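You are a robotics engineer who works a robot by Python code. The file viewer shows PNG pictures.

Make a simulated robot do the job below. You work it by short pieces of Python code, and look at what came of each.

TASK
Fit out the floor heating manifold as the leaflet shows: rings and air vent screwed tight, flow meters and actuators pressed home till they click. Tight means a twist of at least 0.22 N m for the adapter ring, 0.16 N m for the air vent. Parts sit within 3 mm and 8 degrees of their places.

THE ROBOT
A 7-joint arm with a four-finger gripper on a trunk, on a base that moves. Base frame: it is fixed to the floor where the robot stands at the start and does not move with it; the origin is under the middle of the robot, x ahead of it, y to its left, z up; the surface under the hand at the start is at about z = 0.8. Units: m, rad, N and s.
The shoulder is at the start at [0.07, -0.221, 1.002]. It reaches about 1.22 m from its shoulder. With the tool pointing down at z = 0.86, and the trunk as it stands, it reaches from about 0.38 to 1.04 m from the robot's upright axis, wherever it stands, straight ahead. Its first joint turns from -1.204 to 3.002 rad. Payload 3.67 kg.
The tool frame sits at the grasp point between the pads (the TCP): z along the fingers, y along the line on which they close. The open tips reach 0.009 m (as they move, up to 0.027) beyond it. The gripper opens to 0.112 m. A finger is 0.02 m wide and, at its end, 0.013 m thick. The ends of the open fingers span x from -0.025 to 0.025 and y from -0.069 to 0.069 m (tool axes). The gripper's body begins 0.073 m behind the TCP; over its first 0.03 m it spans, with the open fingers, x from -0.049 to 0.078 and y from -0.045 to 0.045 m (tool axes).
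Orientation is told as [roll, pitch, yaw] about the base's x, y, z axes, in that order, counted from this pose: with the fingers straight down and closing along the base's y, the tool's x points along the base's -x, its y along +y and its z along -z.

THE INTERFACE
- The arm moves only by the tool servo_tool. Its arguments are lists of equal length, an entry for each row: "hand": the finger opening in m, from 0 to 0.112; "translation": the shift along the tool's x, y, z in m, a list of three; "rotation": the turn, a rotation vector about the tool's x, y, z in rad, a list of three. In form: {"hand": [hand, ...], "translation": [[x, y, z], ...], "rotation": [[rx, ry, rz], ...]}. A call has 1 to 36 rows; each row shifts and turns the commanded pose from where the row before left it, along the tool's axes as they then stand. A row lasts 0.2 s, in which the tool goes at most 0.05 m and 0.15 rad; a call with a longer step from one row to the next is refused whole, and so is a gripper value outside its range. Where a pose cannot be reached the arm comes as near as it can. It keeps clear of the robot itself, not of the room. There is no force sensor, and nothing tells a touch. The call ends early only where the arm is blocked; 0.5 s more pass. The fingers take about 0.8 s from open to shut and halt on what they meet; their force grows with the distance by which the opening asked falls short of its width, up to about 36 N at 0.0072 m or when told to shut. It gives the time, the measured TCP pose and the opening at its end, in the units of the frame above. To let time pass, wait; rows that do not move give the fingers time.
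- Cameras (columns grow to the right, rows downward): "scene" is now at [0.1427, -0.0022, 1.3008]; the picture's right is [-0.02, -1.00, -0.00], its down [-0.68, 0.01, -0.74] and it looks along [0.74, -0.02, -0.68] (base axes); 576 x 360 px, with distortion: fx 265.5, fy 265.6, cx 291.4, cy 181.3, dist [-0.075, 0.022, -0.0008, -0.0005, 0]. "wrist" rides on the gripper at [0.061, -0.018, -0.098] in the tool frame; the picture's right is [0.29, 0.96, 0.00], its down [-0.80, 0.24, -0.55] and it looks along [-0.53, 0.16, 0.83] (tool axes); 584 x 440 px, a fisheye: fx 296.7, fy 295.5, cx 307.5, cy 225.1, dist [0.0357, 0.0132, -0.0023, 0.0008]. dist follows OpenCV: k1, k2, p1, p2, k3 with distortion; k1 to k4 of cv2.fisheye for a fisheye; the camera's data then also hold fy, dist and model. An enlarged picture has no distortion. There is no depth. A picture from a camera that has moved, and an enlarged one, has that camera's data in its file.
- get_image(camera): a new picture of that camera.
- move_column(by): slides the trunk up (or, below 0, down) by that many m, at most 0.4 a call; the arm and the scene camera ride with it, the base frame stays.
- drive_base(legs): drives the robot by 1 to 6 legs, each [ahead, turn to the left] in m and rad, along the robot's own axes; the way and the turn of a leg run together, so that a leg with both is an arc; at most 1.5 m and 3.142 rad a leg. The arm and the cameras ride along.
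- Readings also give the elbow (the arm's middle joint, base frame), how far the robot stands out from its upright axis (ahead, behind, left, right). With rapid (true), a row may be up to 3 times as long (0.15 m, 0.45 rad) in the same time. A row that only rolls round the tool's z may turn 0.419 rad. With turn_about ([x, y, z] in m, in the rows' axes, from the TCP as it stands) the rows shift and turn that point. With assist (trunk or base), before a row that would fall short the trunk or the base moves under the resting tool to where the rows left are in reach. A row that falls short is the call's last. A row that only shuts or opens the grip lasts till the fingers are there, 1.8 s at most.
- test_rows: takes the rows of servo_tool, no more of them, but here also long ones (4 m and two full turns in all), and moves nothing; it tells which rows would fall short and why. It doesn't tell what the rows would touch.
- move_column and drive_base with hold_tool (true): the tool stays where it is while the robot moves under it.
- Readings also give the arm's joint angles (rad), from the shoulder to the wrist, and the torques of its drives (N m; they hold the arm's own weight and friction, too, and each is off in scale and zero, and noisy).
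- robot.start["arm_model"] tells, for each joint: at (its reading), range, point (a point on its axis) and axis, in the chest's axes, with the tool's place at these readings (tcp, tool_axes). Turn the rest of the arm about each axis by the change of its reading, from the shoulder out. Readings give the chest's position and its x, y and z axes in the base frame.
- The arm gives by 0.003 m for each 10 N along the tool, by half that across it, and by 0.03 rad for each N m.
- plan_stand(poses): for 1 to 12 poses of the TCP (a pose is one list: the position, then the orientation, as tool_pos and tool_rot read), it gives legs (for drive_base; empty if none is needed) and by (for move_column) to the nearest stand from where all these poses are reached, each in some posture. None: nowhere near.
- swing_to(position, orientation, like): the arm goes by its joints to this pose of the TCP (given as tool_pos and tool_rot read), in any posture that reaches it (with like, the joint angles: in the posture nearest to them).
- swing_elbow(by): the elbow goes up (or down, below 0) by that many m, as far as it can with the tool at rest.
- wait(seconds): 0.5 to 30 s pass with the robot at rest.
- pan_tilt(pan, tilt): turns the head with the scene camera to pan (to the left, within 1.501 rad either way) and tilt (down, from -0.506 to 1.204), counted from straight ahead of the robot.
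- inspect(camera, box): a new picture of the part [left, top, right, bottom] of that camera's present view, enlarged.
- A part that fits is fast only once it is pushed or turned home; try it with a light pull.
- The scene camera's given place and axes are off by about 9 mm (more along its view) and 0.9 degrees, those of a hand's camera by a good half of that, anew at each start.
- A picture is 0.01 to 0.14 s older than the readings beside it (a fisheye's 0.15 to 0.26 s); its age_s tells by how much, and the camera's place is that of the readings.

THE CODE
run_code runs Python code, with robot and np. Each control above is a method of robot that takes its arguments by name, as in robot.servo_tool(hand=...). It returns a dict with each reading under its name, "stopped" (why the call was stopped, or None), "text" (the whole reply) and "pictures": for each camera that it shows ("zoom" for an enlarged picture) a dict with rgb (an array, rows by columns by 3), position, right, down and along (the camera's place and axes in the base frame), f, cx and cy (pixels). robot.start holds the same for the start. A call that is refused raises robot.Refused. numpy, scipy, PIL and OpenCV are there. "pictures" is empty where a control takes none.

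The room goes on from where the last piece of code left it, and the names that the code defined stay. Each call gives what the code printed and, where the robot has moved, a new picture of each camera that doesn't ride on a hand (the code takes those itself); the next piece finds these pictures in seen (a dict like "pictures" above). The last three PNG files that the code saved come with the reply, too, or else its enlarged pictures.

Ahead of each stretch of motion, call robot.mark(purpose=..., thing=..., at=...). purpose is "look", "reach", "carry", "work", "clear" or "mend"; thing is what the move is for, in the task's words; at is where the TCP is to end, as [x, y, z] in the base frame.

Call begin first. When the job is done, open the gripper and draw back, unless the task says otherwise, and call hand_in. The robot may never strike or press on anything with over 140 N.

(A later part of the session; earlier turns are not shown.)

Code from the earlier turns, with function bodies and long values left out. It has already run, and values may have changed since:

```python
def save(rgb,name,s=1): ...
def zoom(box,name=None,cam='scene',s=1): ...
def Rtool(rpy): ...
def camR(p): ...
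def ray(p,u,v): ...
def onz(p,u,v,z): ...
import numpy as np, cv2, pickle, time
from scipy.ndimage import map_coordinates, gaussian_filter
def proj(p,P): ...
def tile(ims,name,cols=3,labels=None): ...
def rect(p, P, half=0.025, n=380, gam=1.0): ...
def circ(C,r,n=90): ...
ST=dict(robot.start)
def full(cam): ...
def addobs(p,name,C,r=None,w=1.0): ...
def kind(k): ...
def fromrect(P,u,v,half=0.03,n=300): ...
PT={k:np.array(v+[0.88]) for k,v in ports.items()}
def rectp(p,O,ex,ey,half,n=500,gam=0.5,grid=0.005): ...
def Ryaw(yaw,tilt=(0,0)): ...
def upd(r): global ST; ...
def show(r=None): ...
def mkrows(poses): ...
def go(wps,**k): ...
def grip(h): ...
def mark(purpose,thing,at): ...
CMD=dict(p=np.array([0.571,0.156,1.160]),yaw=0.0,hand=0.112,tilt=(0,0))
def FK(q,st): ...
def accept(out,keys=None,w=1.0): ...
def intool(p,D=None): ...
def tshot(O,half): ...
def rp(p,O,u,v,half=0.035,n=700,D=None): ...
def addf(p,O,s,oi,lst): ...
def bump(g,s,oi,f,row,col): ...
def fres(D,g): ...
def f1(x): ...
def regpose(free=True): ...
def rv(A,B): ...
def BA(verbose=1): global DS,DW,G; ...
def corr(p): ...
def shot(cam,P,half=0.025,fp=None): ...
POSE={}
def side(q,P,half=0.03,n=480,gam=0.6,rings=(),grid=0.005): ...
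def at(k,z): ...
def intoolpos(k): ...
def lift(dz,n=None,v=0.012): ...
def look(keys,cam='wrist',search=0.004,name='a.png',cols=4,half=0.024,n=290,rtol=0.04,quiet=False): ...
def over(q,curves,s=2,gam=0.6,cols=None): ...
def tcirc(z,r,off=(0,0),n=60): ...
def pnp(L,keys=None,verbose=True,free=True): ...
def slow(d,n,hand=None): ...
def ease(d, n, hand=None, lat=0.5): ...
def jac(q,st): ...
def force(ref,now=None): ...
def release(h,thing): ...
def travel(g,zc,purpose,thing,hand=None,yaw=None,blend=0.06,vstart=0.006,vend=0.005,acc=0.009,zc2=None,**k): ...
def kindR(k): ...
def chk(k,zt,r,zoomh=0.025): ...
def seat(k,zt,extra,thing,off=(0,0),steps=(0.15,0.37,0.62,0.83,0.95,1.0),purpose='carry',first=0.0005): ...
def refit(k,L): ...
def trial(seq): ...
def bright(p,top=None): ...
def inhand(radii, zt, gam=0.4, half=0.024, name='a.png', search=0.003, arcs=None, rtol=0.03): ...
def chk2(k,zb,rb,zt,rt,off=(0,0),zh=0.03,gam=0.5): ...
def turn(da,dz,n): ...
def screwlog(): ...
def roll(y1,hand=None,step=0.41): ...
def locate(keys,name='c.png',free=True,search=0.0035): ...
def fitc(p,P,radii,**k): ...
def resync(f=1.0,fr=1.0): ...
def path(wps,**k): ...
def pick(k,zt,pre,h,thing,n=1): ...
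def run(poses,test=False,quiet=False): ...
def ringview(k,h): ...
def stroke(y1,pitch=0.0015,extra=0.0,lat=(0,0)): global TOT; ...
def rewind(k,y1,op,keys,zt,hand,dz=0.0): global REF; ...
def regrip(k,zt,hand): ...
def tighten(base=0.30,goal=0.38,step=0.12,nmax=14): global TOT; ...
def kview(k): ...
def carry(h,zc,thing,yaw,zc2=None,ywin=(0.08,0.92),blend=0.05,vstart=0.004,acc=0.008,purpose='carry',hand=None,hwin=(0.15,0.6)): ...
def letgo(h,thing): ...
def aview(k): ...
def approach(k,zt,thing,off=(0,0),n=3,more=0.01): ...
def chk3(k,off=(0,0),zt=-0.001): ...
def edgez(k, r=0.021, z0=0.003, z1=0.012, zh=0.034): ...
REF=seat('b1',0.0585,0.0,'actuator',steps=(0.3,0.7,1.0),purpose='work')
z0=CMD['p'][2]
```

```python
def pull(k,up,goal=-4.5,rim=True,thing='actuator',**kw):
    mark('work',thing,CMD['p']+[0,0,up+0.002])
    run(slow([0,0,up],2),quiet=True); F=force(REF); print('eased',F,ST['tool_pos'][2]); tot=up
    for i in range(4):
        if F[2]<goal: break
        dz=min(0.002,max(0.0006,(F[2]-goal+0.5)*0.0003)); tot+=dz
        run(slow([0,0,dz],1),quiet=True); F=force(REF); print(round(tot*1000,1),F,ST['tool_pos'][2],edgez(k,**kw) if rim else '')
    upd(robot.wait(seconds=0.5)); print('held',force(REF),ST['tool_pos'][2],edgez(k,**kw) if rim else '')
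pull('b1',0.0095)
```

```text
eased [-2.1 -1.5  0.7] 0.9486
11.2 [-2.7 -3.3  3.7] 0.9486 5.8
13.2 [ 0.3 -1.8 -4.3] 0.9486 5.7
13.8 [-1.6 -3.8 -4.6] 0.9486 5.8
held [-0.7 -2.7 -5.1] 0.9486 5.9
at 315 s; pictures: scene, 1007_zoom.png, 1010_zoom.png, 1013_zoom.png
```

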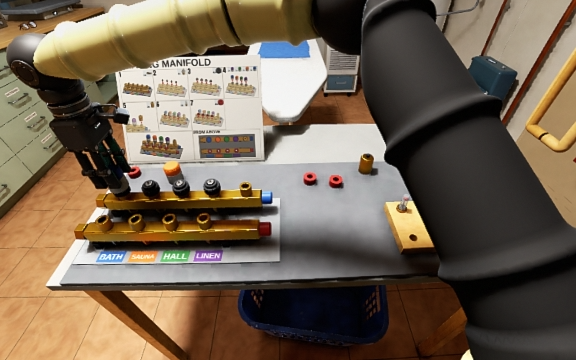

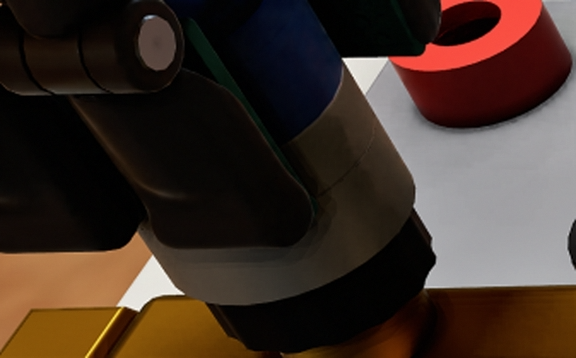

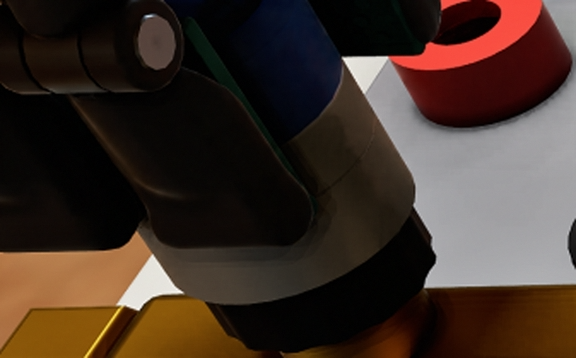

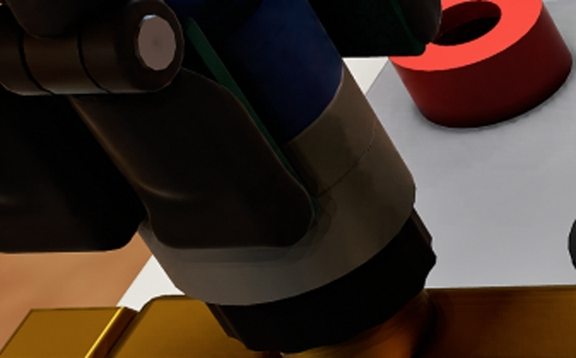

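```python
letgo(0.058,'actuator')
k='orange'
carry([PT[k][0],PT[k][1],0.867],1.005,'actuator',np.pi/2,zc2=0.99,purpose='reach',hand=0.066,blend=0.035,vstart=0.006,acc=0.009,hwin=(0.2,0.55))
L=locate([k,'r1','f1','f2'],search=0.006)
print(intoolpos(k)*1000,L[k][3],'blue rim',edgez('b1'))
z=shot('scene',PT['b1']+[0,0,0.025],0.045); rt=PT['b1']+[0,0,0.0056]
tile([aview(k),over(corr(z),[circ(rt,0.021),circ(rt+[0,0,0.0515],0.018)],1.3,0.5)],'a.png',2)
```

```text
11 every row is in reach
t 319.1 pos [0.7032, 0.3123, 0.8663] err [ 0.1 -0.4 -0.7] rot [-0.001, -0.003, 1.569] grip 0.0652 stop None
   q [1.962, -0.105, 1.229, 1.333, -1.089, -1.318, -0.262] tau [66.38, 10.27, 16.31, -9.84, 0.02, -0.11, 0.32] chest z 1.0063
true-cmd [ 1.4 -0.2 -0.1] read [ 0.  -0.4 -0.3] cam [-0.3 -0.4  0. ] rot [ 0.9 -2.1 -0.1] res {'orange': 0.11, 'r1': 0.15, 'f1': 0.48}
[-0.1532  1.3642  2.907 ] [0.018] blue rim 5.8
at 320 s; pictures: scene, c.png, a.png
```

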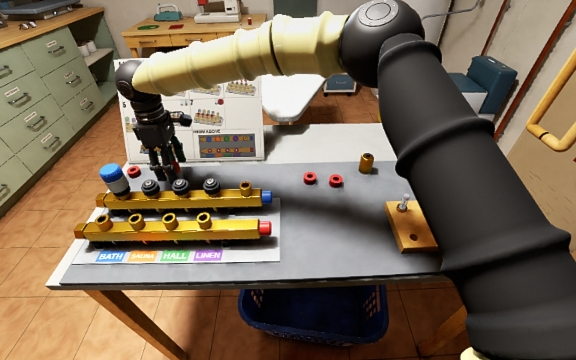

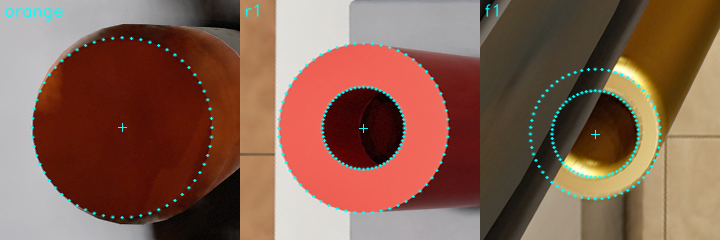

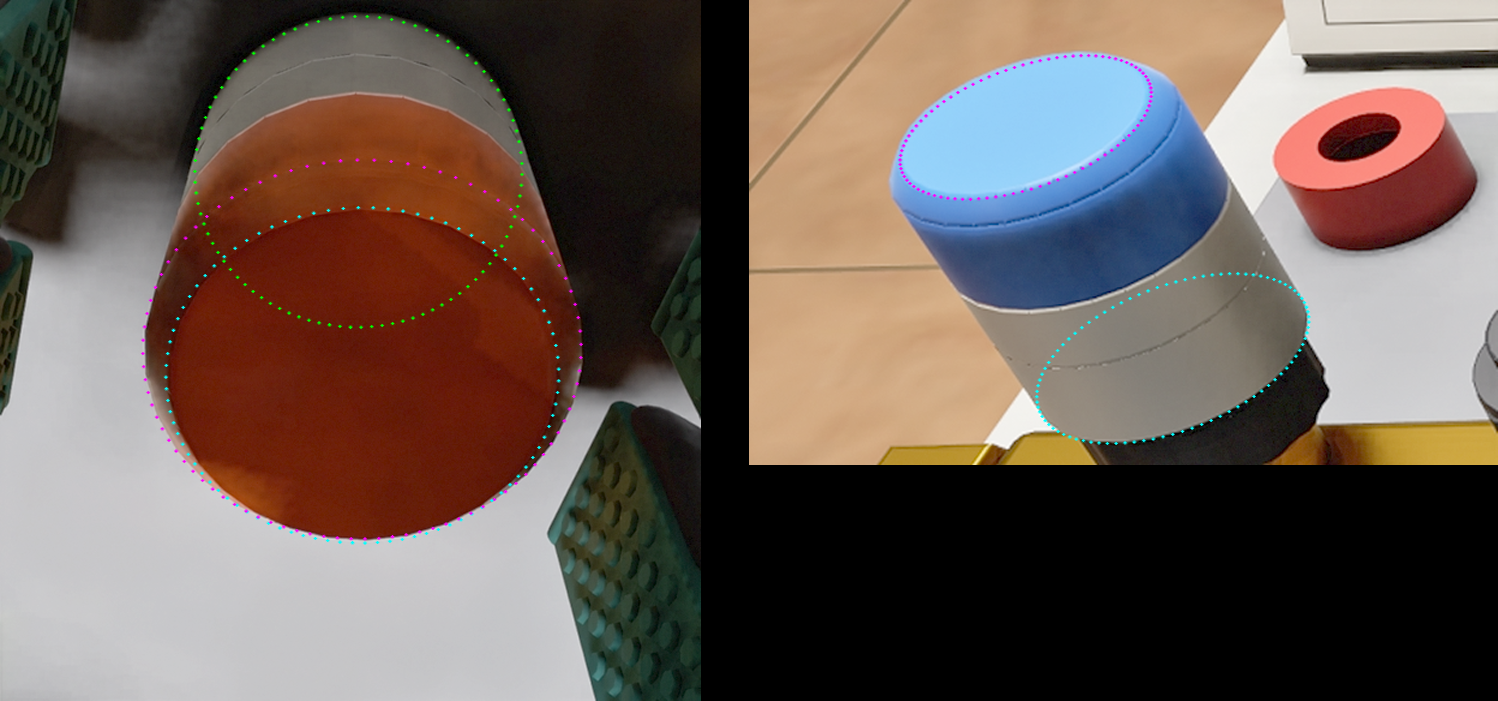

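```python
resync(0.8)
pick('orange',-0.003,0.052,0.032,'actuator',n=2)
b=PT['b2']
carry([b[0],b[1],0.9655],0.992,'actuator',np.pi/2,vstart=0.004,blend=0.03)
L=locate(['f1','f2','f3','r1'])
print('port in tool',intoolpos('b2')*1000,'rim',edgez('b2',z1=0.028))
chk3('b2',zt=-0.0012)
```

```text
pick corr [-1.4  0.2 -5.9]
t 320.8 pos [0.7016, 0.3135, 0.8614] err [-1.2  0.7  0.4] rot [-0.001, -0.005, 1.569] grip 0.0405 stop None
   q [1.96, -0.105, 1.223, 1.34, -1.091, -1.307, -0.258] tau [64.98, 9.62, 15.87, -9.91, -0.07, -0.11, 0.25] chest z 1.0063
11 every row is in reach
t 323.5 pos [0.5826, 0.3121, 0.9651] err [-1.8 -0.5 -0.4] rot [0.005, -0.001, 1.57] grip 0.0405 stop None
   q [2.122, -0.056, 1.346, 1.562, -0.998, -1.353, -0.08] tau [58.01, 12.88, 16.12, -10.64, -0.13, -0.09, 0.33] chest z 1.0072
true-cmd [-1.1  0.3  0.1] read [-1.  -0.9 -0.5] cam [-2.5  1.3 -0.5] rot [-0.8  5.1 -0.9] res {'f1': 3.97, 'f2': 0.31, 'f3': 0.07, 'r1': 0.22}
port in tool [ 0.2371 -1.5036 71.4161] rim 20.8
at 324 s; pictures: scene, c.png, a.png
```

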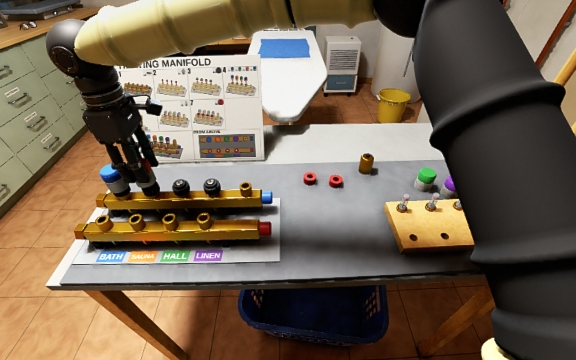

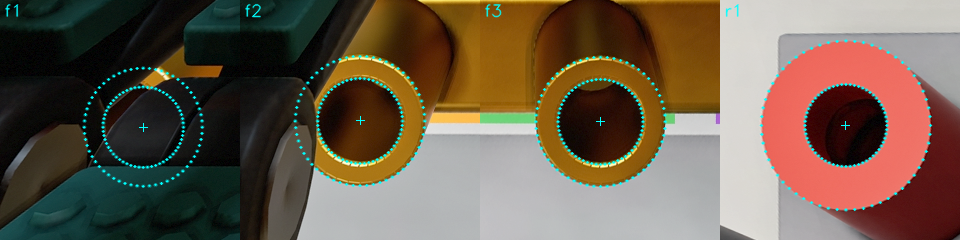

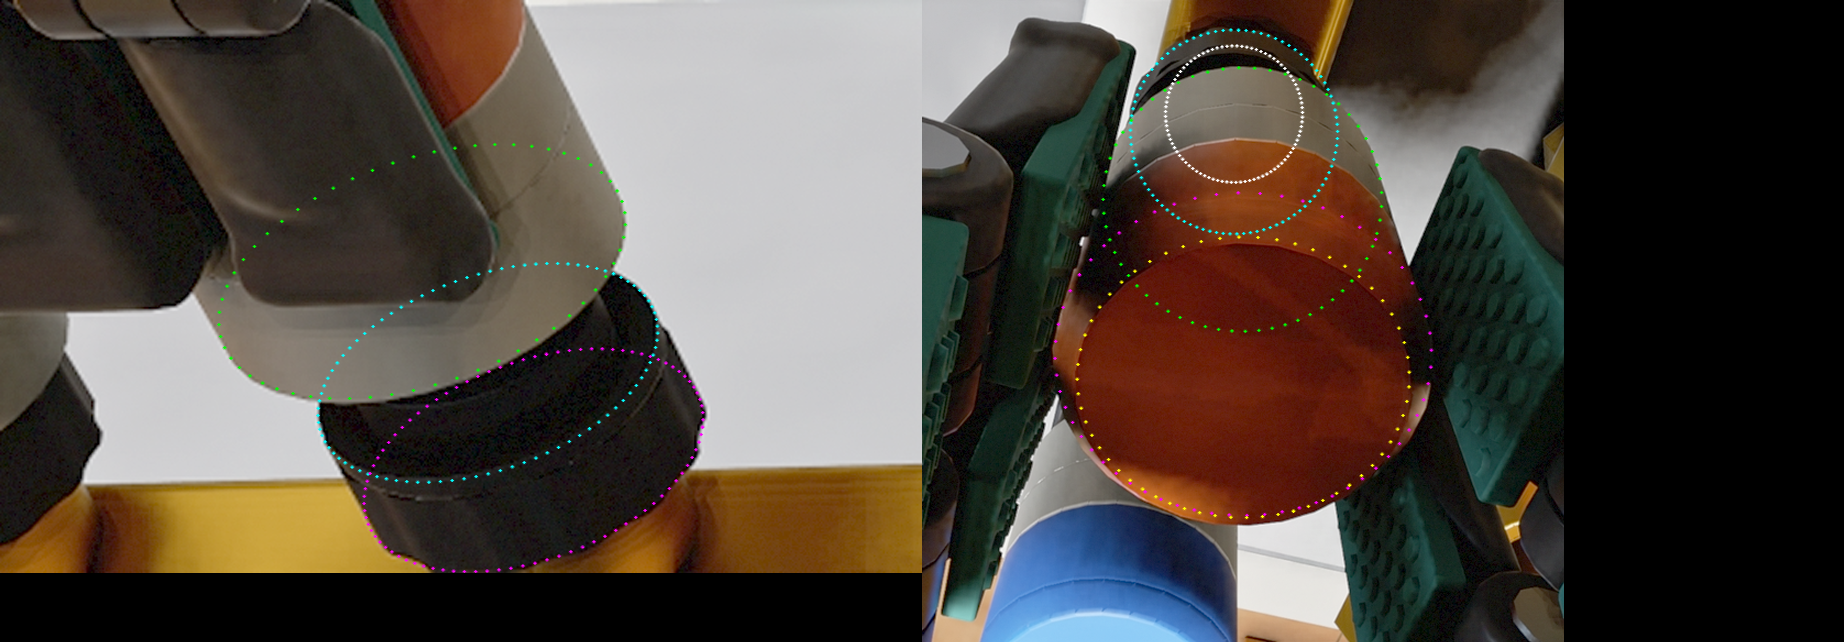

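```python
def press(k,thing,Fgoal=20,**kw):
    z0=CMD['p'][2]; mark('work',thing,CMD['p']-[0,0,0.008])
    for i in range(5):
        F=force(REF)
        if F[2]>Fgoal-3: break
        lat=np.clip(F[:2]*0.0001,-0.0008,0.0008) if np.linalg.norm(F[:2])>3 else np.zeros(2)
        dz=min(0.005,max(0.0015,(Fgoal-F[2])*0.00036))
        run(slow([lat[0],lat[1],-dz],2),quiet=True); print(round((z0-CMD['p'][2])*1000,1),force(REF),ST['tool_pos'],ST['grip_width'],'rim',edgez(k,**kw))
REF=seat('b2',0.0565,0.0,'actuator',off=(0,-0.0002),steps=(0.25,0.55,0.85,1.0))
r=edgez('b2',z1=0.016); print('rim',r); assert r<9.5
press('b2','actuator')
```

```text
seat corr [  1.2  -0.3 -14.9]
t 325.3 pos [0.585, 0.3112, 0.95] err [-0.6 -1.1 -0.6] rot [0.006, -0.001, 1.57] grip 0.0405 stop None
   q [2.114, -0.059, 1.326, 1.571, -1.007, -1.33, -0.08] tau [57.54, 13.87, 15.89, -11.35, -0.26, -0.16, 0.31] chest z 1.0072
force [-1.6  0.4  1.7]
rim 7.1
5.0 [-1.   0.5 12.5] [0.5855, 0.313, 0.9493] 0.0405 rim 5.7
7.7 [-1.3  3.3 14.6] [0.5855, 0.3129, 0.9493] 0.0405 rim 5.6
9.6 [ 0.9  1.9 22.5] [0.5855, 0.3129, 0.9493] 0.0405 rim 5.6
at 327 s; pictures: scene, 1055_zoom.png, 1058_zoom.png, 1061_zoom.png
```

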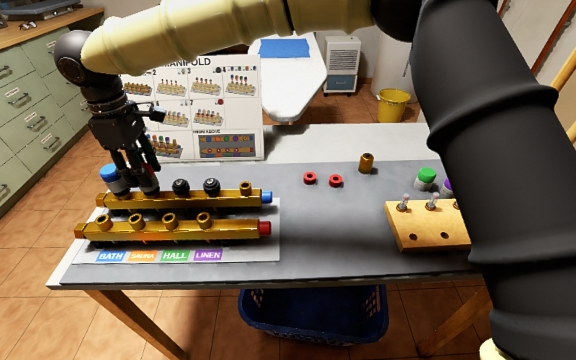

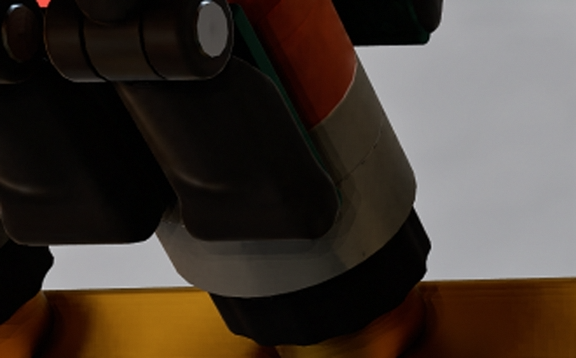

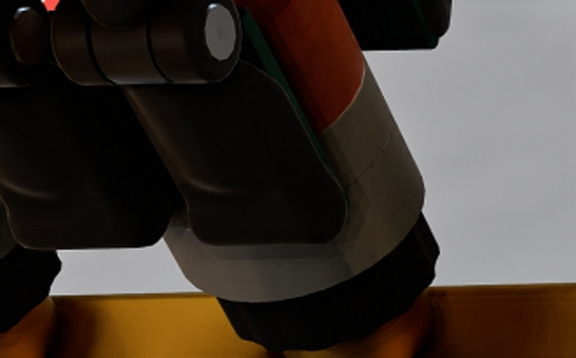

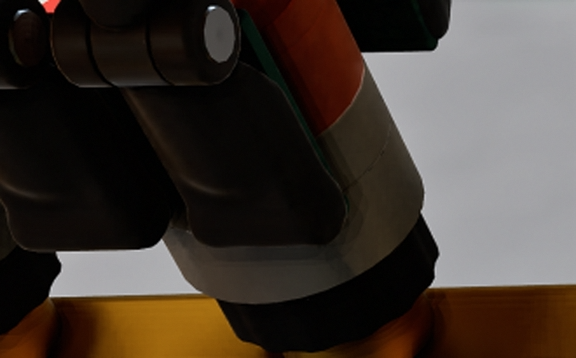

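```python
pull('b2',0.0088,goal=-4)
save(np.zeros((8,8,3)),'a.png')
```

```text
eased [-2.1  0.  -1.2] 0.9493
9.8 [-2.2 -2.6 -2.9] 0.9493 5.7
10.4 [-2.4  0.1 -5.1] 0.9493 5.6
held [-3.1 -1.3 -4.1] 0.9493 5.7
at 329 s; pictures: scene, a.png
```

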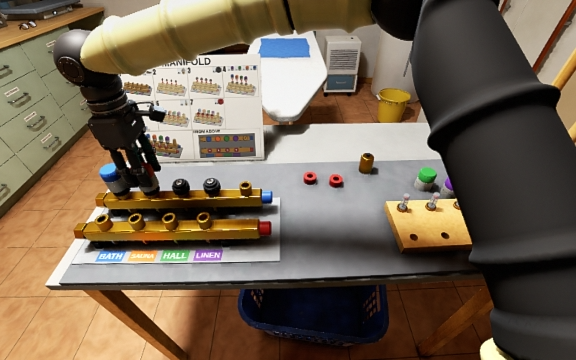

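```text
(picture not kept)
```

```python
letgo(0.058,'actuator')
k='green'
carry([PT[k][0],PT[k][1],0.869],1.01,'actuator',1.15,zc2=0.97,purpose='reach',hand=0.066,blend=0.05,vstart=0.006,acc=0.009,hwin=(0.2,0.55),ywin=(0.1,0.7))
L=locate([k,'vent','r3'][:1],search=0.007)
print(intoolpos(k)*1000,L[k][3],'orange rim',edgez('b2'))
z=shot('scene',PT['b2']+[0,0,0.025],0.045); rt=PT['b2']+[0,0,0.0056]
tile([aview(k),over(corr(z),[circ(rt,0.021),circ(rt+[0,0,0.052],0.018)],1.3,0.5)],'a.png',2)
```

```text
21 every row is in reach
t 335.0 pos [0.647, -0.3591, 0.8691] err [-1.5 -2.2  0.1] rot [-0.004, -0.001, 1.154] grip 0.0656 stop None
   q [2.21, 1.117, 0.97, 2.012, -1.34, -1.447, -0.354] tau [43.52, -20.11, 18.11, -5.03, -0.08, -0.07, 0.29] chest z 1.0065
true-cmd [-2.2 -2.8  0.1] read [-1.5 -2.2  0.1] cam [-2.9 -3.3  0.4] rot [-1.7 -2.3  3.2] res {'green': 0.02}
[-3.4218 -0.8532  5.0168] [0.0173] orange rim 5.7
at 336 s; pictures: scene, c.png, a.png
```

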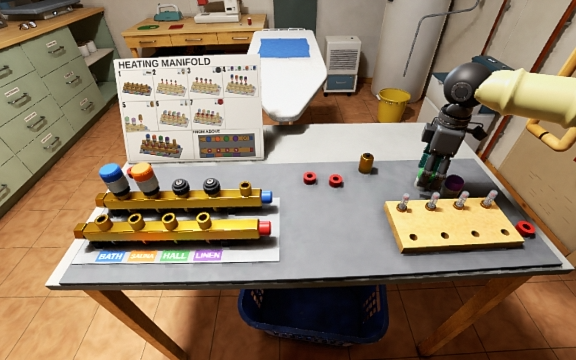

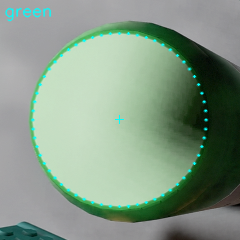

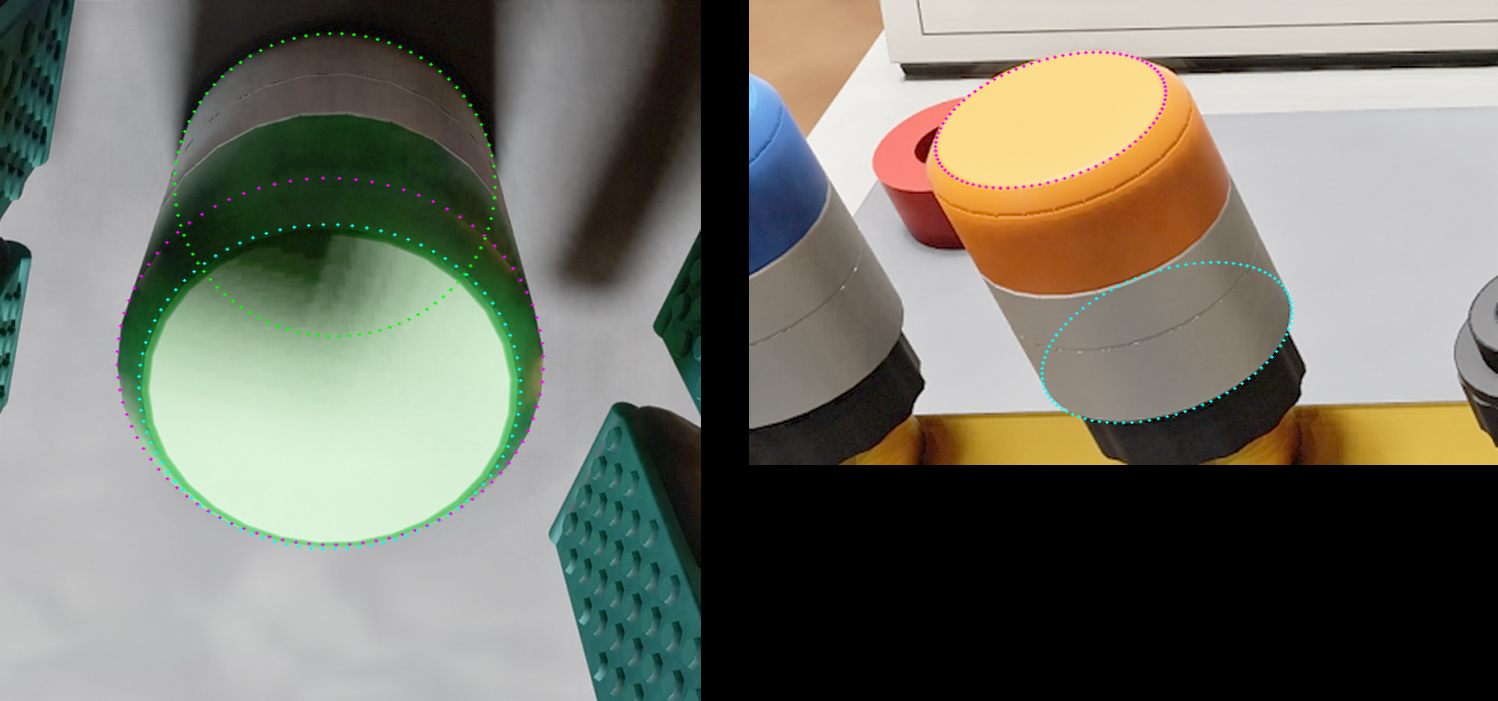

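```python
resync(0.8)
pick('green',-0.003,0.052,0.032,'actuator',n=2)
b=PT['b3']
carry([b[0],b[1],0.971],1.0,'actuator',np.pi/2,vstart=0.004,blend=0.04,ywin=(0.15,0.8))
L=locate(['f2','f3','f4','r1'])
print('port in tool',intoolpos('b3')*1000,'rim',edgez('b3',z1=0.033))
chk3('b3',zt=-0.0012)
```

```text
pick corr [ 2.2  2.8 -8. ]
t 336.9 pos [0.6511, -0.3547, 0.861] err [ 2.2  1.6 -0.1] rot [-0.004, 0.001, 1.152] grip 0.0414 stop None
   q [2.197, 1.103, 0.965, 2.007, -1.344, -1.431, -0.347] tau [43.48, -19.91, 17.67, -4.75, 0.14, 0.11, 0.23] chest z 1.0065
21 every row is in reach
t 341.5 pos [0.5875, 0.2479, 0.9694] err [ 3.2  5.3 -1.6] rot [-0.005, 0.003, 1.571] grip 0.0414 stop None
   q [2.162, 0.061, 1.309, 1.681, -0.993, -1.328, -0.103] tau [57.41, 10.92, 16.04, -11.55, -0.02, -0.09, 0.21] chest z 1.006
true-cmd [ 4.2  3.9 -0.3] read [ 3.3  4.9 -1.2] cam [ 3.7  3.3 -0.2] rot [-3.3 -4.1 -0.9] res {'f2': 2.64, 'f3': 0.07, 'f4': 0.08, 'r1': 0.12}
port in tool [ 3.6292  4.5528 76.5139] rim 24.5
at 342 s; pictures: scene, c.png, a.png
```

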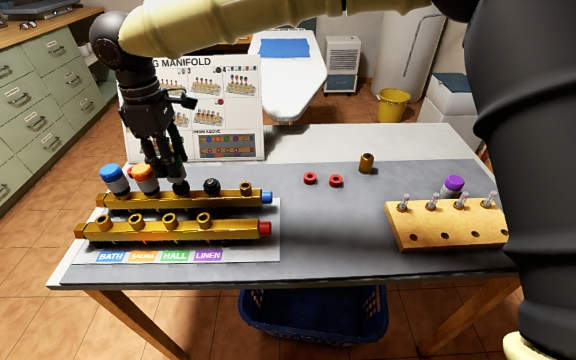

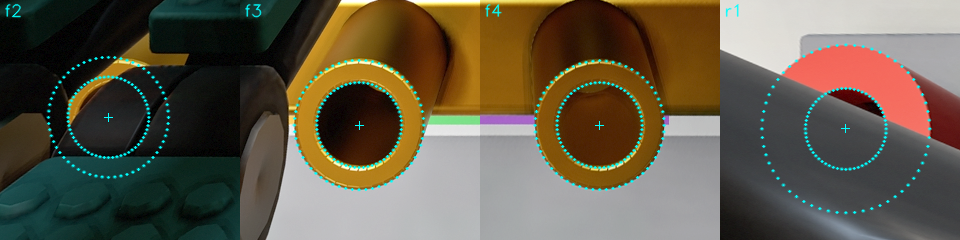

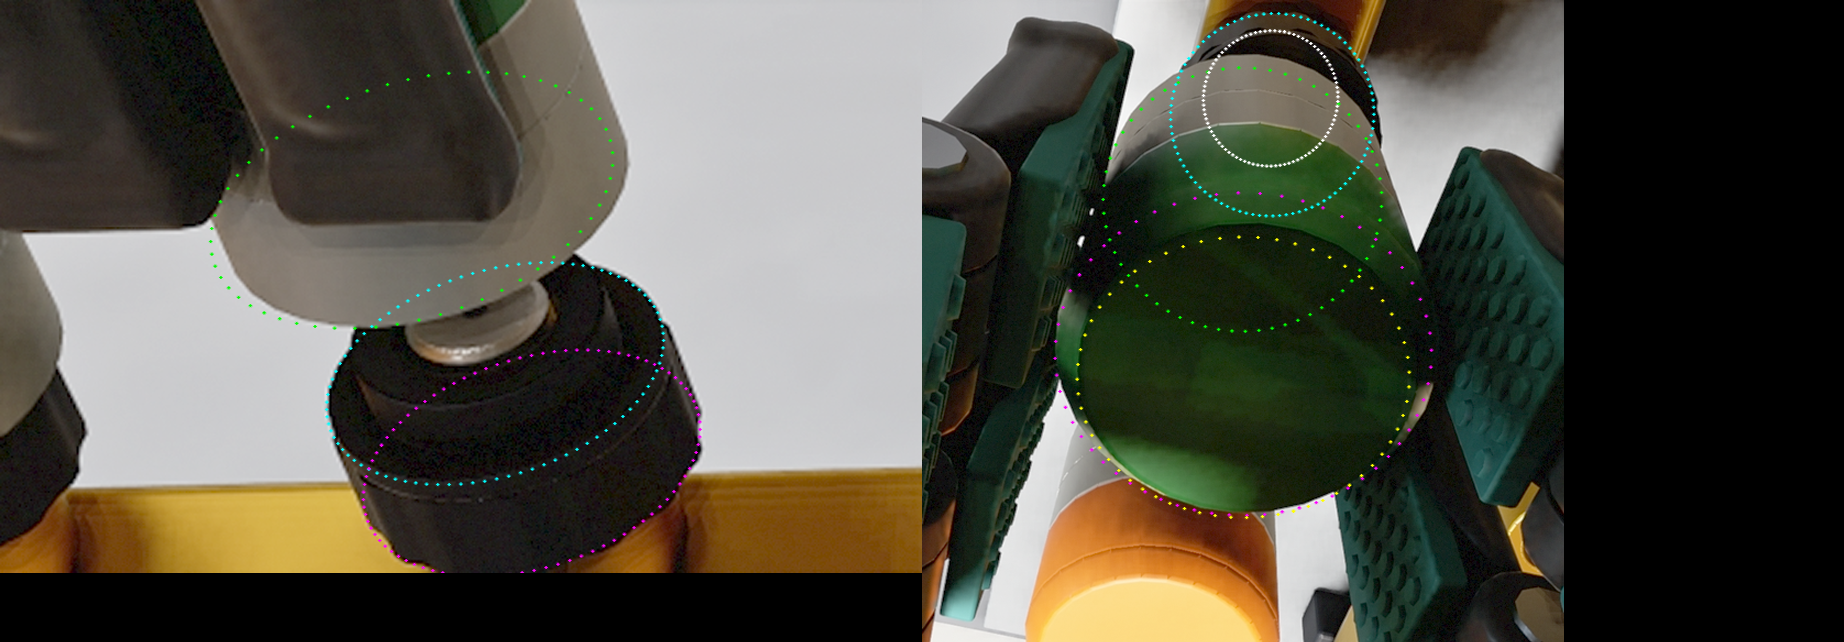

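```python
def approach(k,zt,thing,off=(0,0),n=3,more=0.01,gain=0.7):
    P=POSE[ST['time']]; d=PT[k]-(P['p']+P['R']@[off[0],off[1],zt]); resync(0.5,0.8); d[:2]*=gain
    mark('carry',thing,CMD['p']+d-[0,0,more]); t0=np.array(CMD['tilt']); ps=ease(d,n)
    run([(p[0],p[1],p[2],tuple(t0*(1-(i+1)/n))) for i,p in enumerate(ps)])
OFF=(0.002,0.0001)
approach('b3',0.0645,'actuator',off=OFF,gain=0.8)
L=locate(['f3','f4','r1'])
print('port in tool',intoolpos('b3')*1000)
chk3('b3',off=OFF,zt=-0.0015)
```

```text
t 342.9 pos [0.583, 0.2445, 0.9587] err [ 0.1  1.3 -0.1] rot [-0.005, 0.002, 1.571] grip 0.0414 stop None
   q [2.149, 0.065, 1.307, 1.703, -1.012, -1.314, -0.084] tau [57.78, 10.34, 16.55, -11.12, 0.01, -0.02, 0.29] chest z 1.0064
true-cmd [ 1.1  1.2 -0.2] read [-0.1  1.3  0.1] cam [-0.5  1.8 -0.7] rot [-2.6 -2.3 -0.2] res {'f3': 0.11, 'f4': 0.13, 'r1': 0.12}
port in tool [ 1.6578 -0.1319 64.483 ]
at 343 s; pictures: scene, c.png, a.png
```

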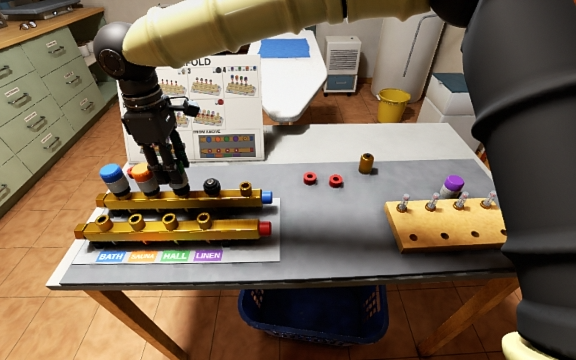

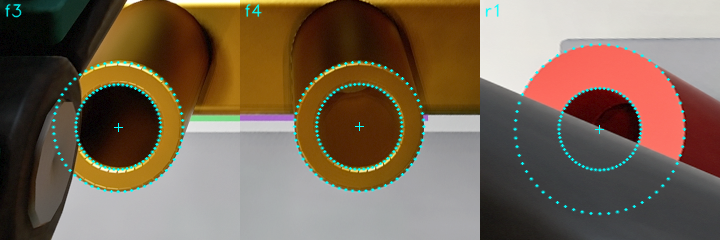

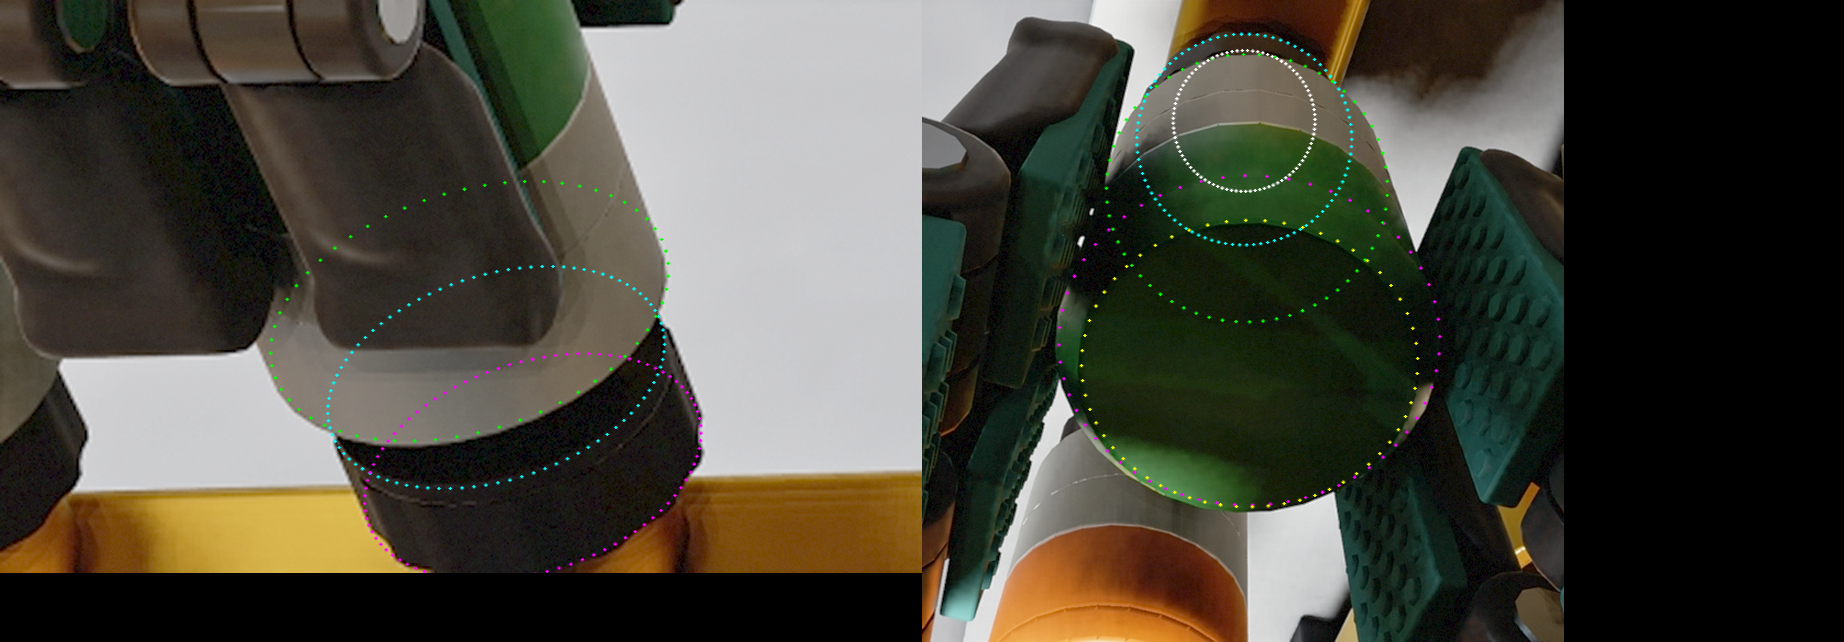

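```python
REF=seat('b3',0.0563,0.0,'actuator',off=(0.0018,0),steps=(0.35,0.75,1.0))
r=edgez('b3',z1=0.016); print('rim',r); assert r<9.5
zc=CMD['p'][2]; F0=force(REF)[2]
press('b3','actuator',Fgoal=21)
r2=edgez('b3'); assert r2<6.3
up=zc-CMD['p'][2]-(r-r2)*0.001+max(F0,0)*0.0003+0.0008; print(up)
pull('b3',up,goal=-4)
save(np.zeros((8,8,3)),'a.png')
```

```text
seat corr [ 0.2  0.1 -8.2]
t 344.5 pos [0.5833, 0.2455, 0.9494] err [ 0.2  2.1 -1.2] rot [-0.005, 0.003, 1.571] grip 0.0414 stop None
   q [2.145, 0.061, 1.299, 1.707, -1.018, -1.304, -0.08] tau [58.68, 9.41, 16.68, -10.2, 0.08, 0.06, 0.35] chest z 1.0064
force [ 0.7 -0.7  0.4]
rim 7.2
5.0 [ 6.  -1.9  5.8] [0.585, 0.244, 0.9485] 0.0414 rim 5.8
10.0 [ 0.4 -1.7 24.9] [0.585, 0.2439, 0.9485] 0.0414 rim 5.8
0.00952000000000001
eased [-0.8 -0.4  0.2] 0.9485
10.9 [-0.4 -0.3 -0.1] 0.9533 10.1
12.3 [ 0.1 -0.  -0.5] 0.9536 10.5
13.5 [-0.2 -0.2  1. ] 0.9553 8.5
15.1 [ 0.7  0.1 -0.4] 0.9573 8.5
held [ 0.3 -0.1  0.8] 0.9574 8.5
at 349 s; pictures: scene, a.png
```

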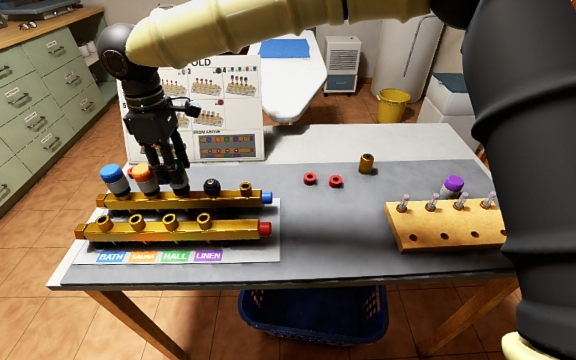

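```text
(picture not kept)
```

```python
mark('mend','actuator',CMD['p']+[0,0,0.007])
run(ease([0,0,0.007],2))
L=locate(['f3','f4','r1'])
print('port in tool',intoolpos('b3')*1000,'rim',edgez('b3',z0=0.013,z1=0.028))
chk3('b3',off=OFF,zt=-0.0015)
```

```text
t 350.1 pos [0.5845, 0.2435, 0.9648] err [0.8 0.3 2.1] rot [0.004, -0.007, 1.572] grip 0.0414 stop None
   q [2.152, 0.07, 1.309, 1.698, -0.998, -1.316, -0.094] tau [57.71, 9.38, 16.62, -11.84, 0.02, -0.06, 0.26] chest z 1.0072
true-cmd [1.6 0.8 2.4] read [0.9 0.3 2. ] cam [-0.4  0.2  3.2] rot [ 6.   6.6 -0.4] res {'f3': 0.12, 'f4': 0.16, 'r1': 0.09}
port in tool [ 1.7733  0.4272 70.9244] rim 21.6
at 351 s; pictures: scene, c.png, a.png
```

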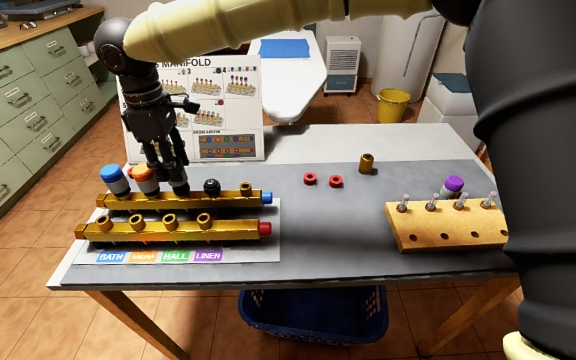

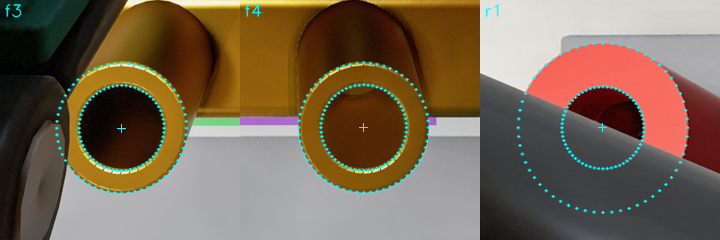

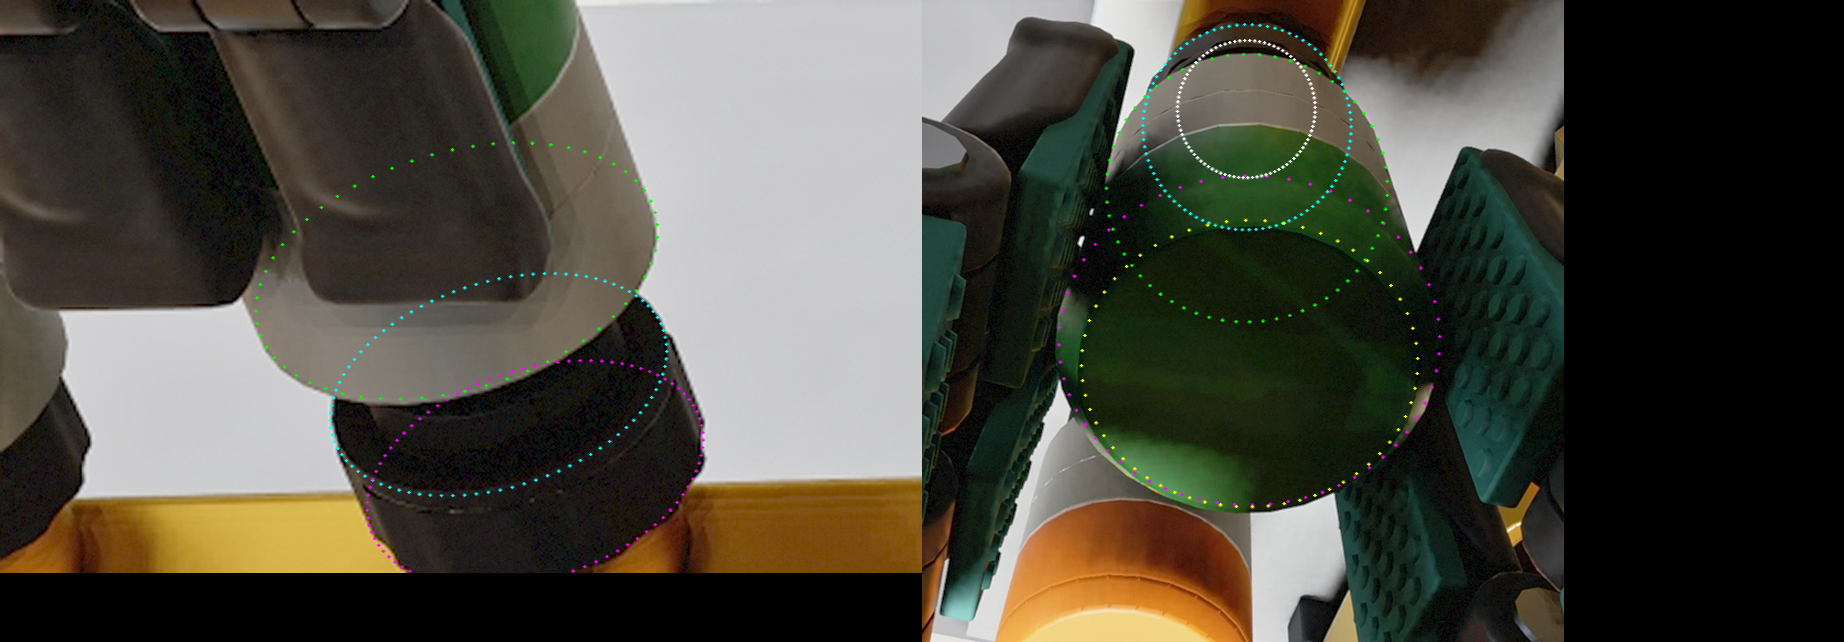

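```python
def pull(k,up,goal=-3.8,thing='actuator',home=6.4,rimf=None):
    rimf=rimf or (lambda: edgez(k))
    mark('work',thing,CMD['p']+[0,0,up+0.002])
    run(slow([0,0,up],2),quiet=True); F=force(REF); print('eased',F,ST['tool_pos'][2],rimf()); tot=up
    for i in range(6):
        if F[2]<goal: break
        dz=min(0.0012,max(0.0005,(F[2]-goal)*0.00018)); tot+=dz
        run(slow([0,0,dz],1),quiet=True); F=force(REF); r=rimf(); print(round(tot*1000,1),F,ST['tool_pos'][2],r)
        if r>home: print('FREED'); return False
    upd(robot.wait(seconds=0.5)); r=rimf(); print('held',force(REF),ST['tool_pos'][2],r); return r<home
REF=seat('b3',0.0563,0.0,'actuator',off=(0.0019,0.0002),steps=(0.25,0.55,0.85,1.0))
r=edgez('b3',z1=0.016); print('rim',r); assert r<9.5
zc=CMD['p'][2]; F0=force(REF)[2]
press('b3','actuator',Fgoal=23)
r2=edgez('b3'); assert r2<6.3
up=zc-CMD['p'][2]-(r-r2)*0.001+max(F0,0)*0.0003-0.0008; print(up)
print(pull('b3',up))
save(np.zeros((8,8,3)),'a.png')
```

```text
seat corr [ -0.3   0.2 -14.6]
t 352.0 pos [0.5843, 0.2441, 0.9497] err [1.  0.7 1.6] rot [0.005, -0.008, 1.57] grip 0.0414 stop None
   q [2.14, 0.068, 1.299, 1.707, -1.014, -1.299, -0.087] tau [55.86, 9.39, 14.74, -9.92, -0.05, -0.15, 0.25] chest z 1.0068
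force [-0.1  0.5  3.9]
rim 6.9
5.0 [ 1.9  0.1 10.8] [0.5837, 0.2448, 0.9498] 0.0414 rim 5.8
9.4 [ 0.3  0.2 24. ] [0.5837, 0.2448, 0.9498] 0.0414 rim 5.8
0.008661999999999954
eased [0.  0.9 2.7] 0.9498 5.9
9.8 [5.2 1.5 1.8] 0.9498 5.9
10.8 [ 3.   1.3 -1.4] 0.9498 5.8
11.3 [ 0.9  3.3 -4.2] 0.9498 5.7
held [ 0.8  3.5 -5.3] 0.9498 5.7
True
at 356 s; pictures: scene, a.png
```

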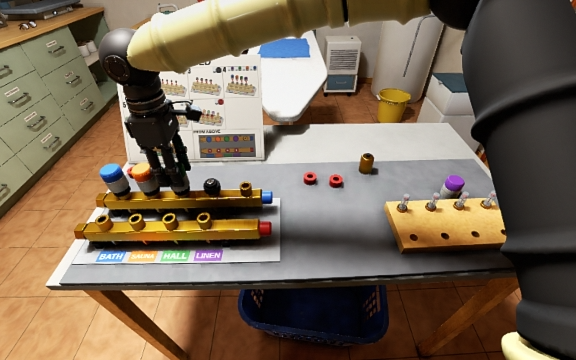

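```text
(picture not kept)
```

```python
def letgo(h,thing):
    release(h,thing); upd(robot.wait(seconds=0.5)); P=regpose(); P['p']=(P['rp']+P['kp'])/2; resync(0.6,0.7)
letgo(0.058,'actuator')
k='purple'
carry([PT[k][0]+0.001,PT[k][1]+0.0015,0.875],1.01,'actuator',0.05,zc2=0.975,purpose='reach',hand=0.066,blend=0.05,vstart=0.006,acc=0.009,hwin=(0.2,0.55),ywin=(0.1,0.75))
L=locate([k],search=0.008)
print(intoolpos(k)*1000,L[k][3],'green rim',edgez('b3'))
z=shot('scene',PT['b3']+[0,0,0.025],0.045); rt=PT['b3']+[0,0,0.0056]
tile([aview(k),over(corr(z),[circ(rt,0.021),circ(rt+[0,0,0.052],0.018)],1.3,0.5)],'a.png',2)
```

```text
22 every row is in reach
t 361.7 pos [0.6167, -0.4139, 0.8759] err [-1.6  0.5  0.9] rot [-0.001, 0.001, 0.048] grip 0.0652 stop None
   q [2.484, 1.166, 0.667, 2.04, -1.299, -1.403, 0.649] tau [39.15, -28.07, 18.04, -5.46, -0.1, -0.16, 0.38] chest z 1.0069
true-cmd [-1.5  1.3  0. ] read [-1.3  1.   0.4] cam [-1.7 -0.3 -0.4] rot [ 0.1  1.6 -1.3] res {'purple': 0.05}
[-0.3607 -2.8462 10.9793] [0.0178] green rim 5.7
at 362 s; pictures: scene, c.png, a.png
```

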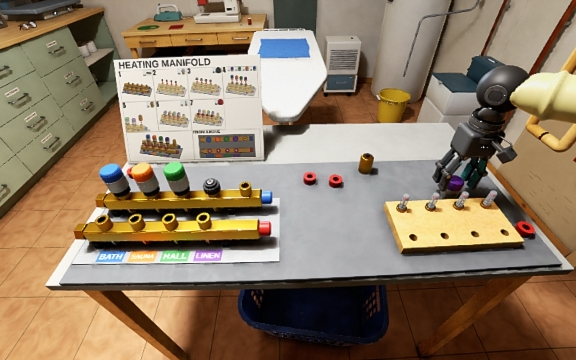

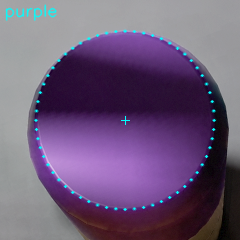

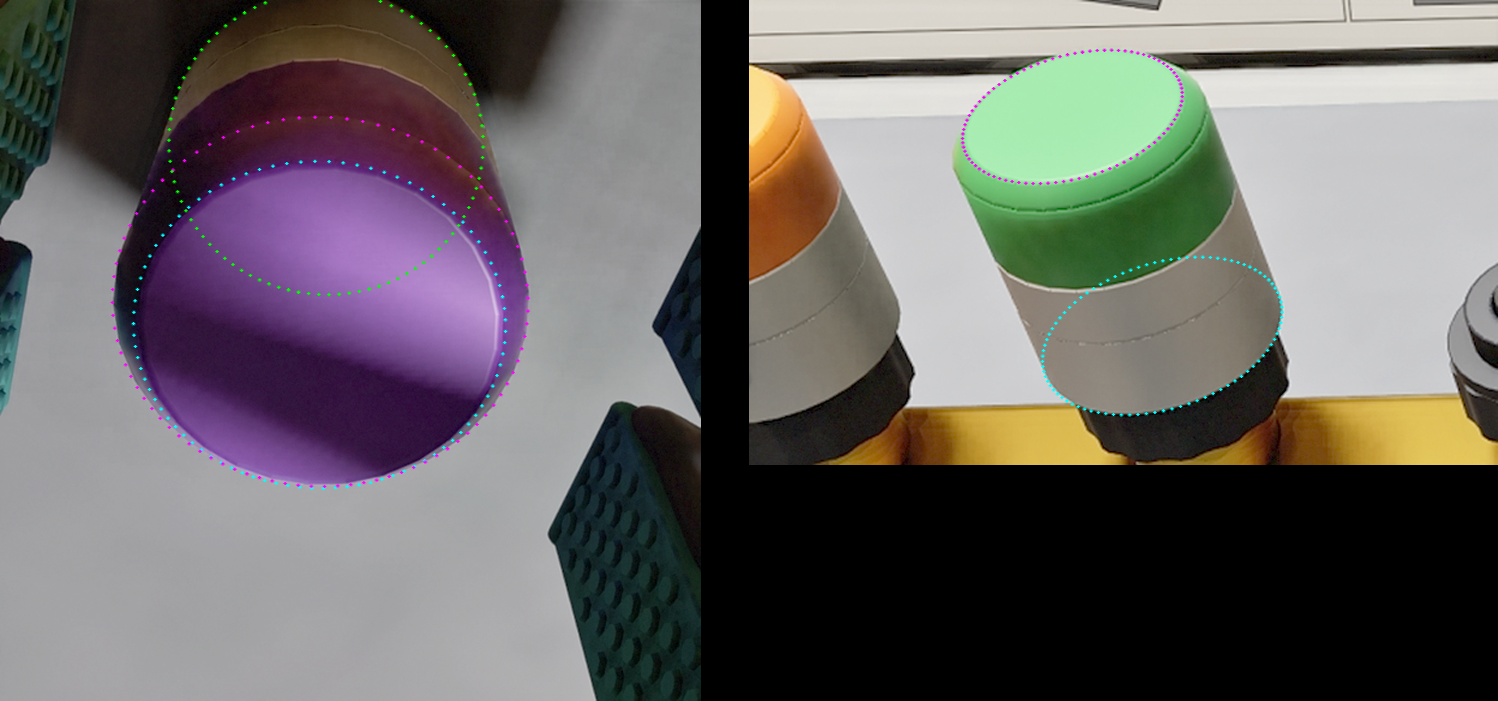

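```python
resync(0.4,0.7)
pick('purple',-0.003,0.052,0.032,'actuator',n=3)
b=PT['b4']
carry([b[0],b[1]-0.001,0.971],1.0,'actuator',np.pi/2,vstart=0.004,blend=0.04,ywin=(0.14,0.85))
L=locate(['f3','f4','b5','r1'])
print('port in tool',intoolpos('b4')*1000)
chk3('b4',zt=-0.0012)
```

```text
pick corr [  0.5  -2.8 -14. ]
t 363.7 pos [0.6197, -0.4159, 0.861] err [ 1.5  0.8 -0. ] rot [0.001, 0.001, 0.05] grip 0.0407 stop None
   q [2.468, 1.166, 0.654, 2.037, -1.311, -1.382, 0.644] tau [37.89, -27.03, 17.38, -6.58, -0.2, -0.21, 0.36] chest z 1.0069
22 every row is in reach
t 368.5 pos [0.5856, 0.1721, 0.9717] err [1.2 0.5 0.7] rot [0.001, 0.004, 1.566] grip 0.0407 stop None
   q [2.22, 0.187, 1.246, 1.81, -0.969, -1.286, -0.141] tau [57.09, 7.66, 15.98, -11.51, -0.02, -0.12, 0.32] chest z 1.0071
true-cmd [2.7 0.1 1.4] read [1.2 0.2 1.2] cam [ 2.2 -0.5  0.7] rot [-1.6  2.7 -3.8] res {'f3': 0.8, 'f4': 0.18, 'r1': 0.09}
port in tool [-1.05    2.5031 78.2954]
at 369 s; pictures: scene, c.png, a.png
```

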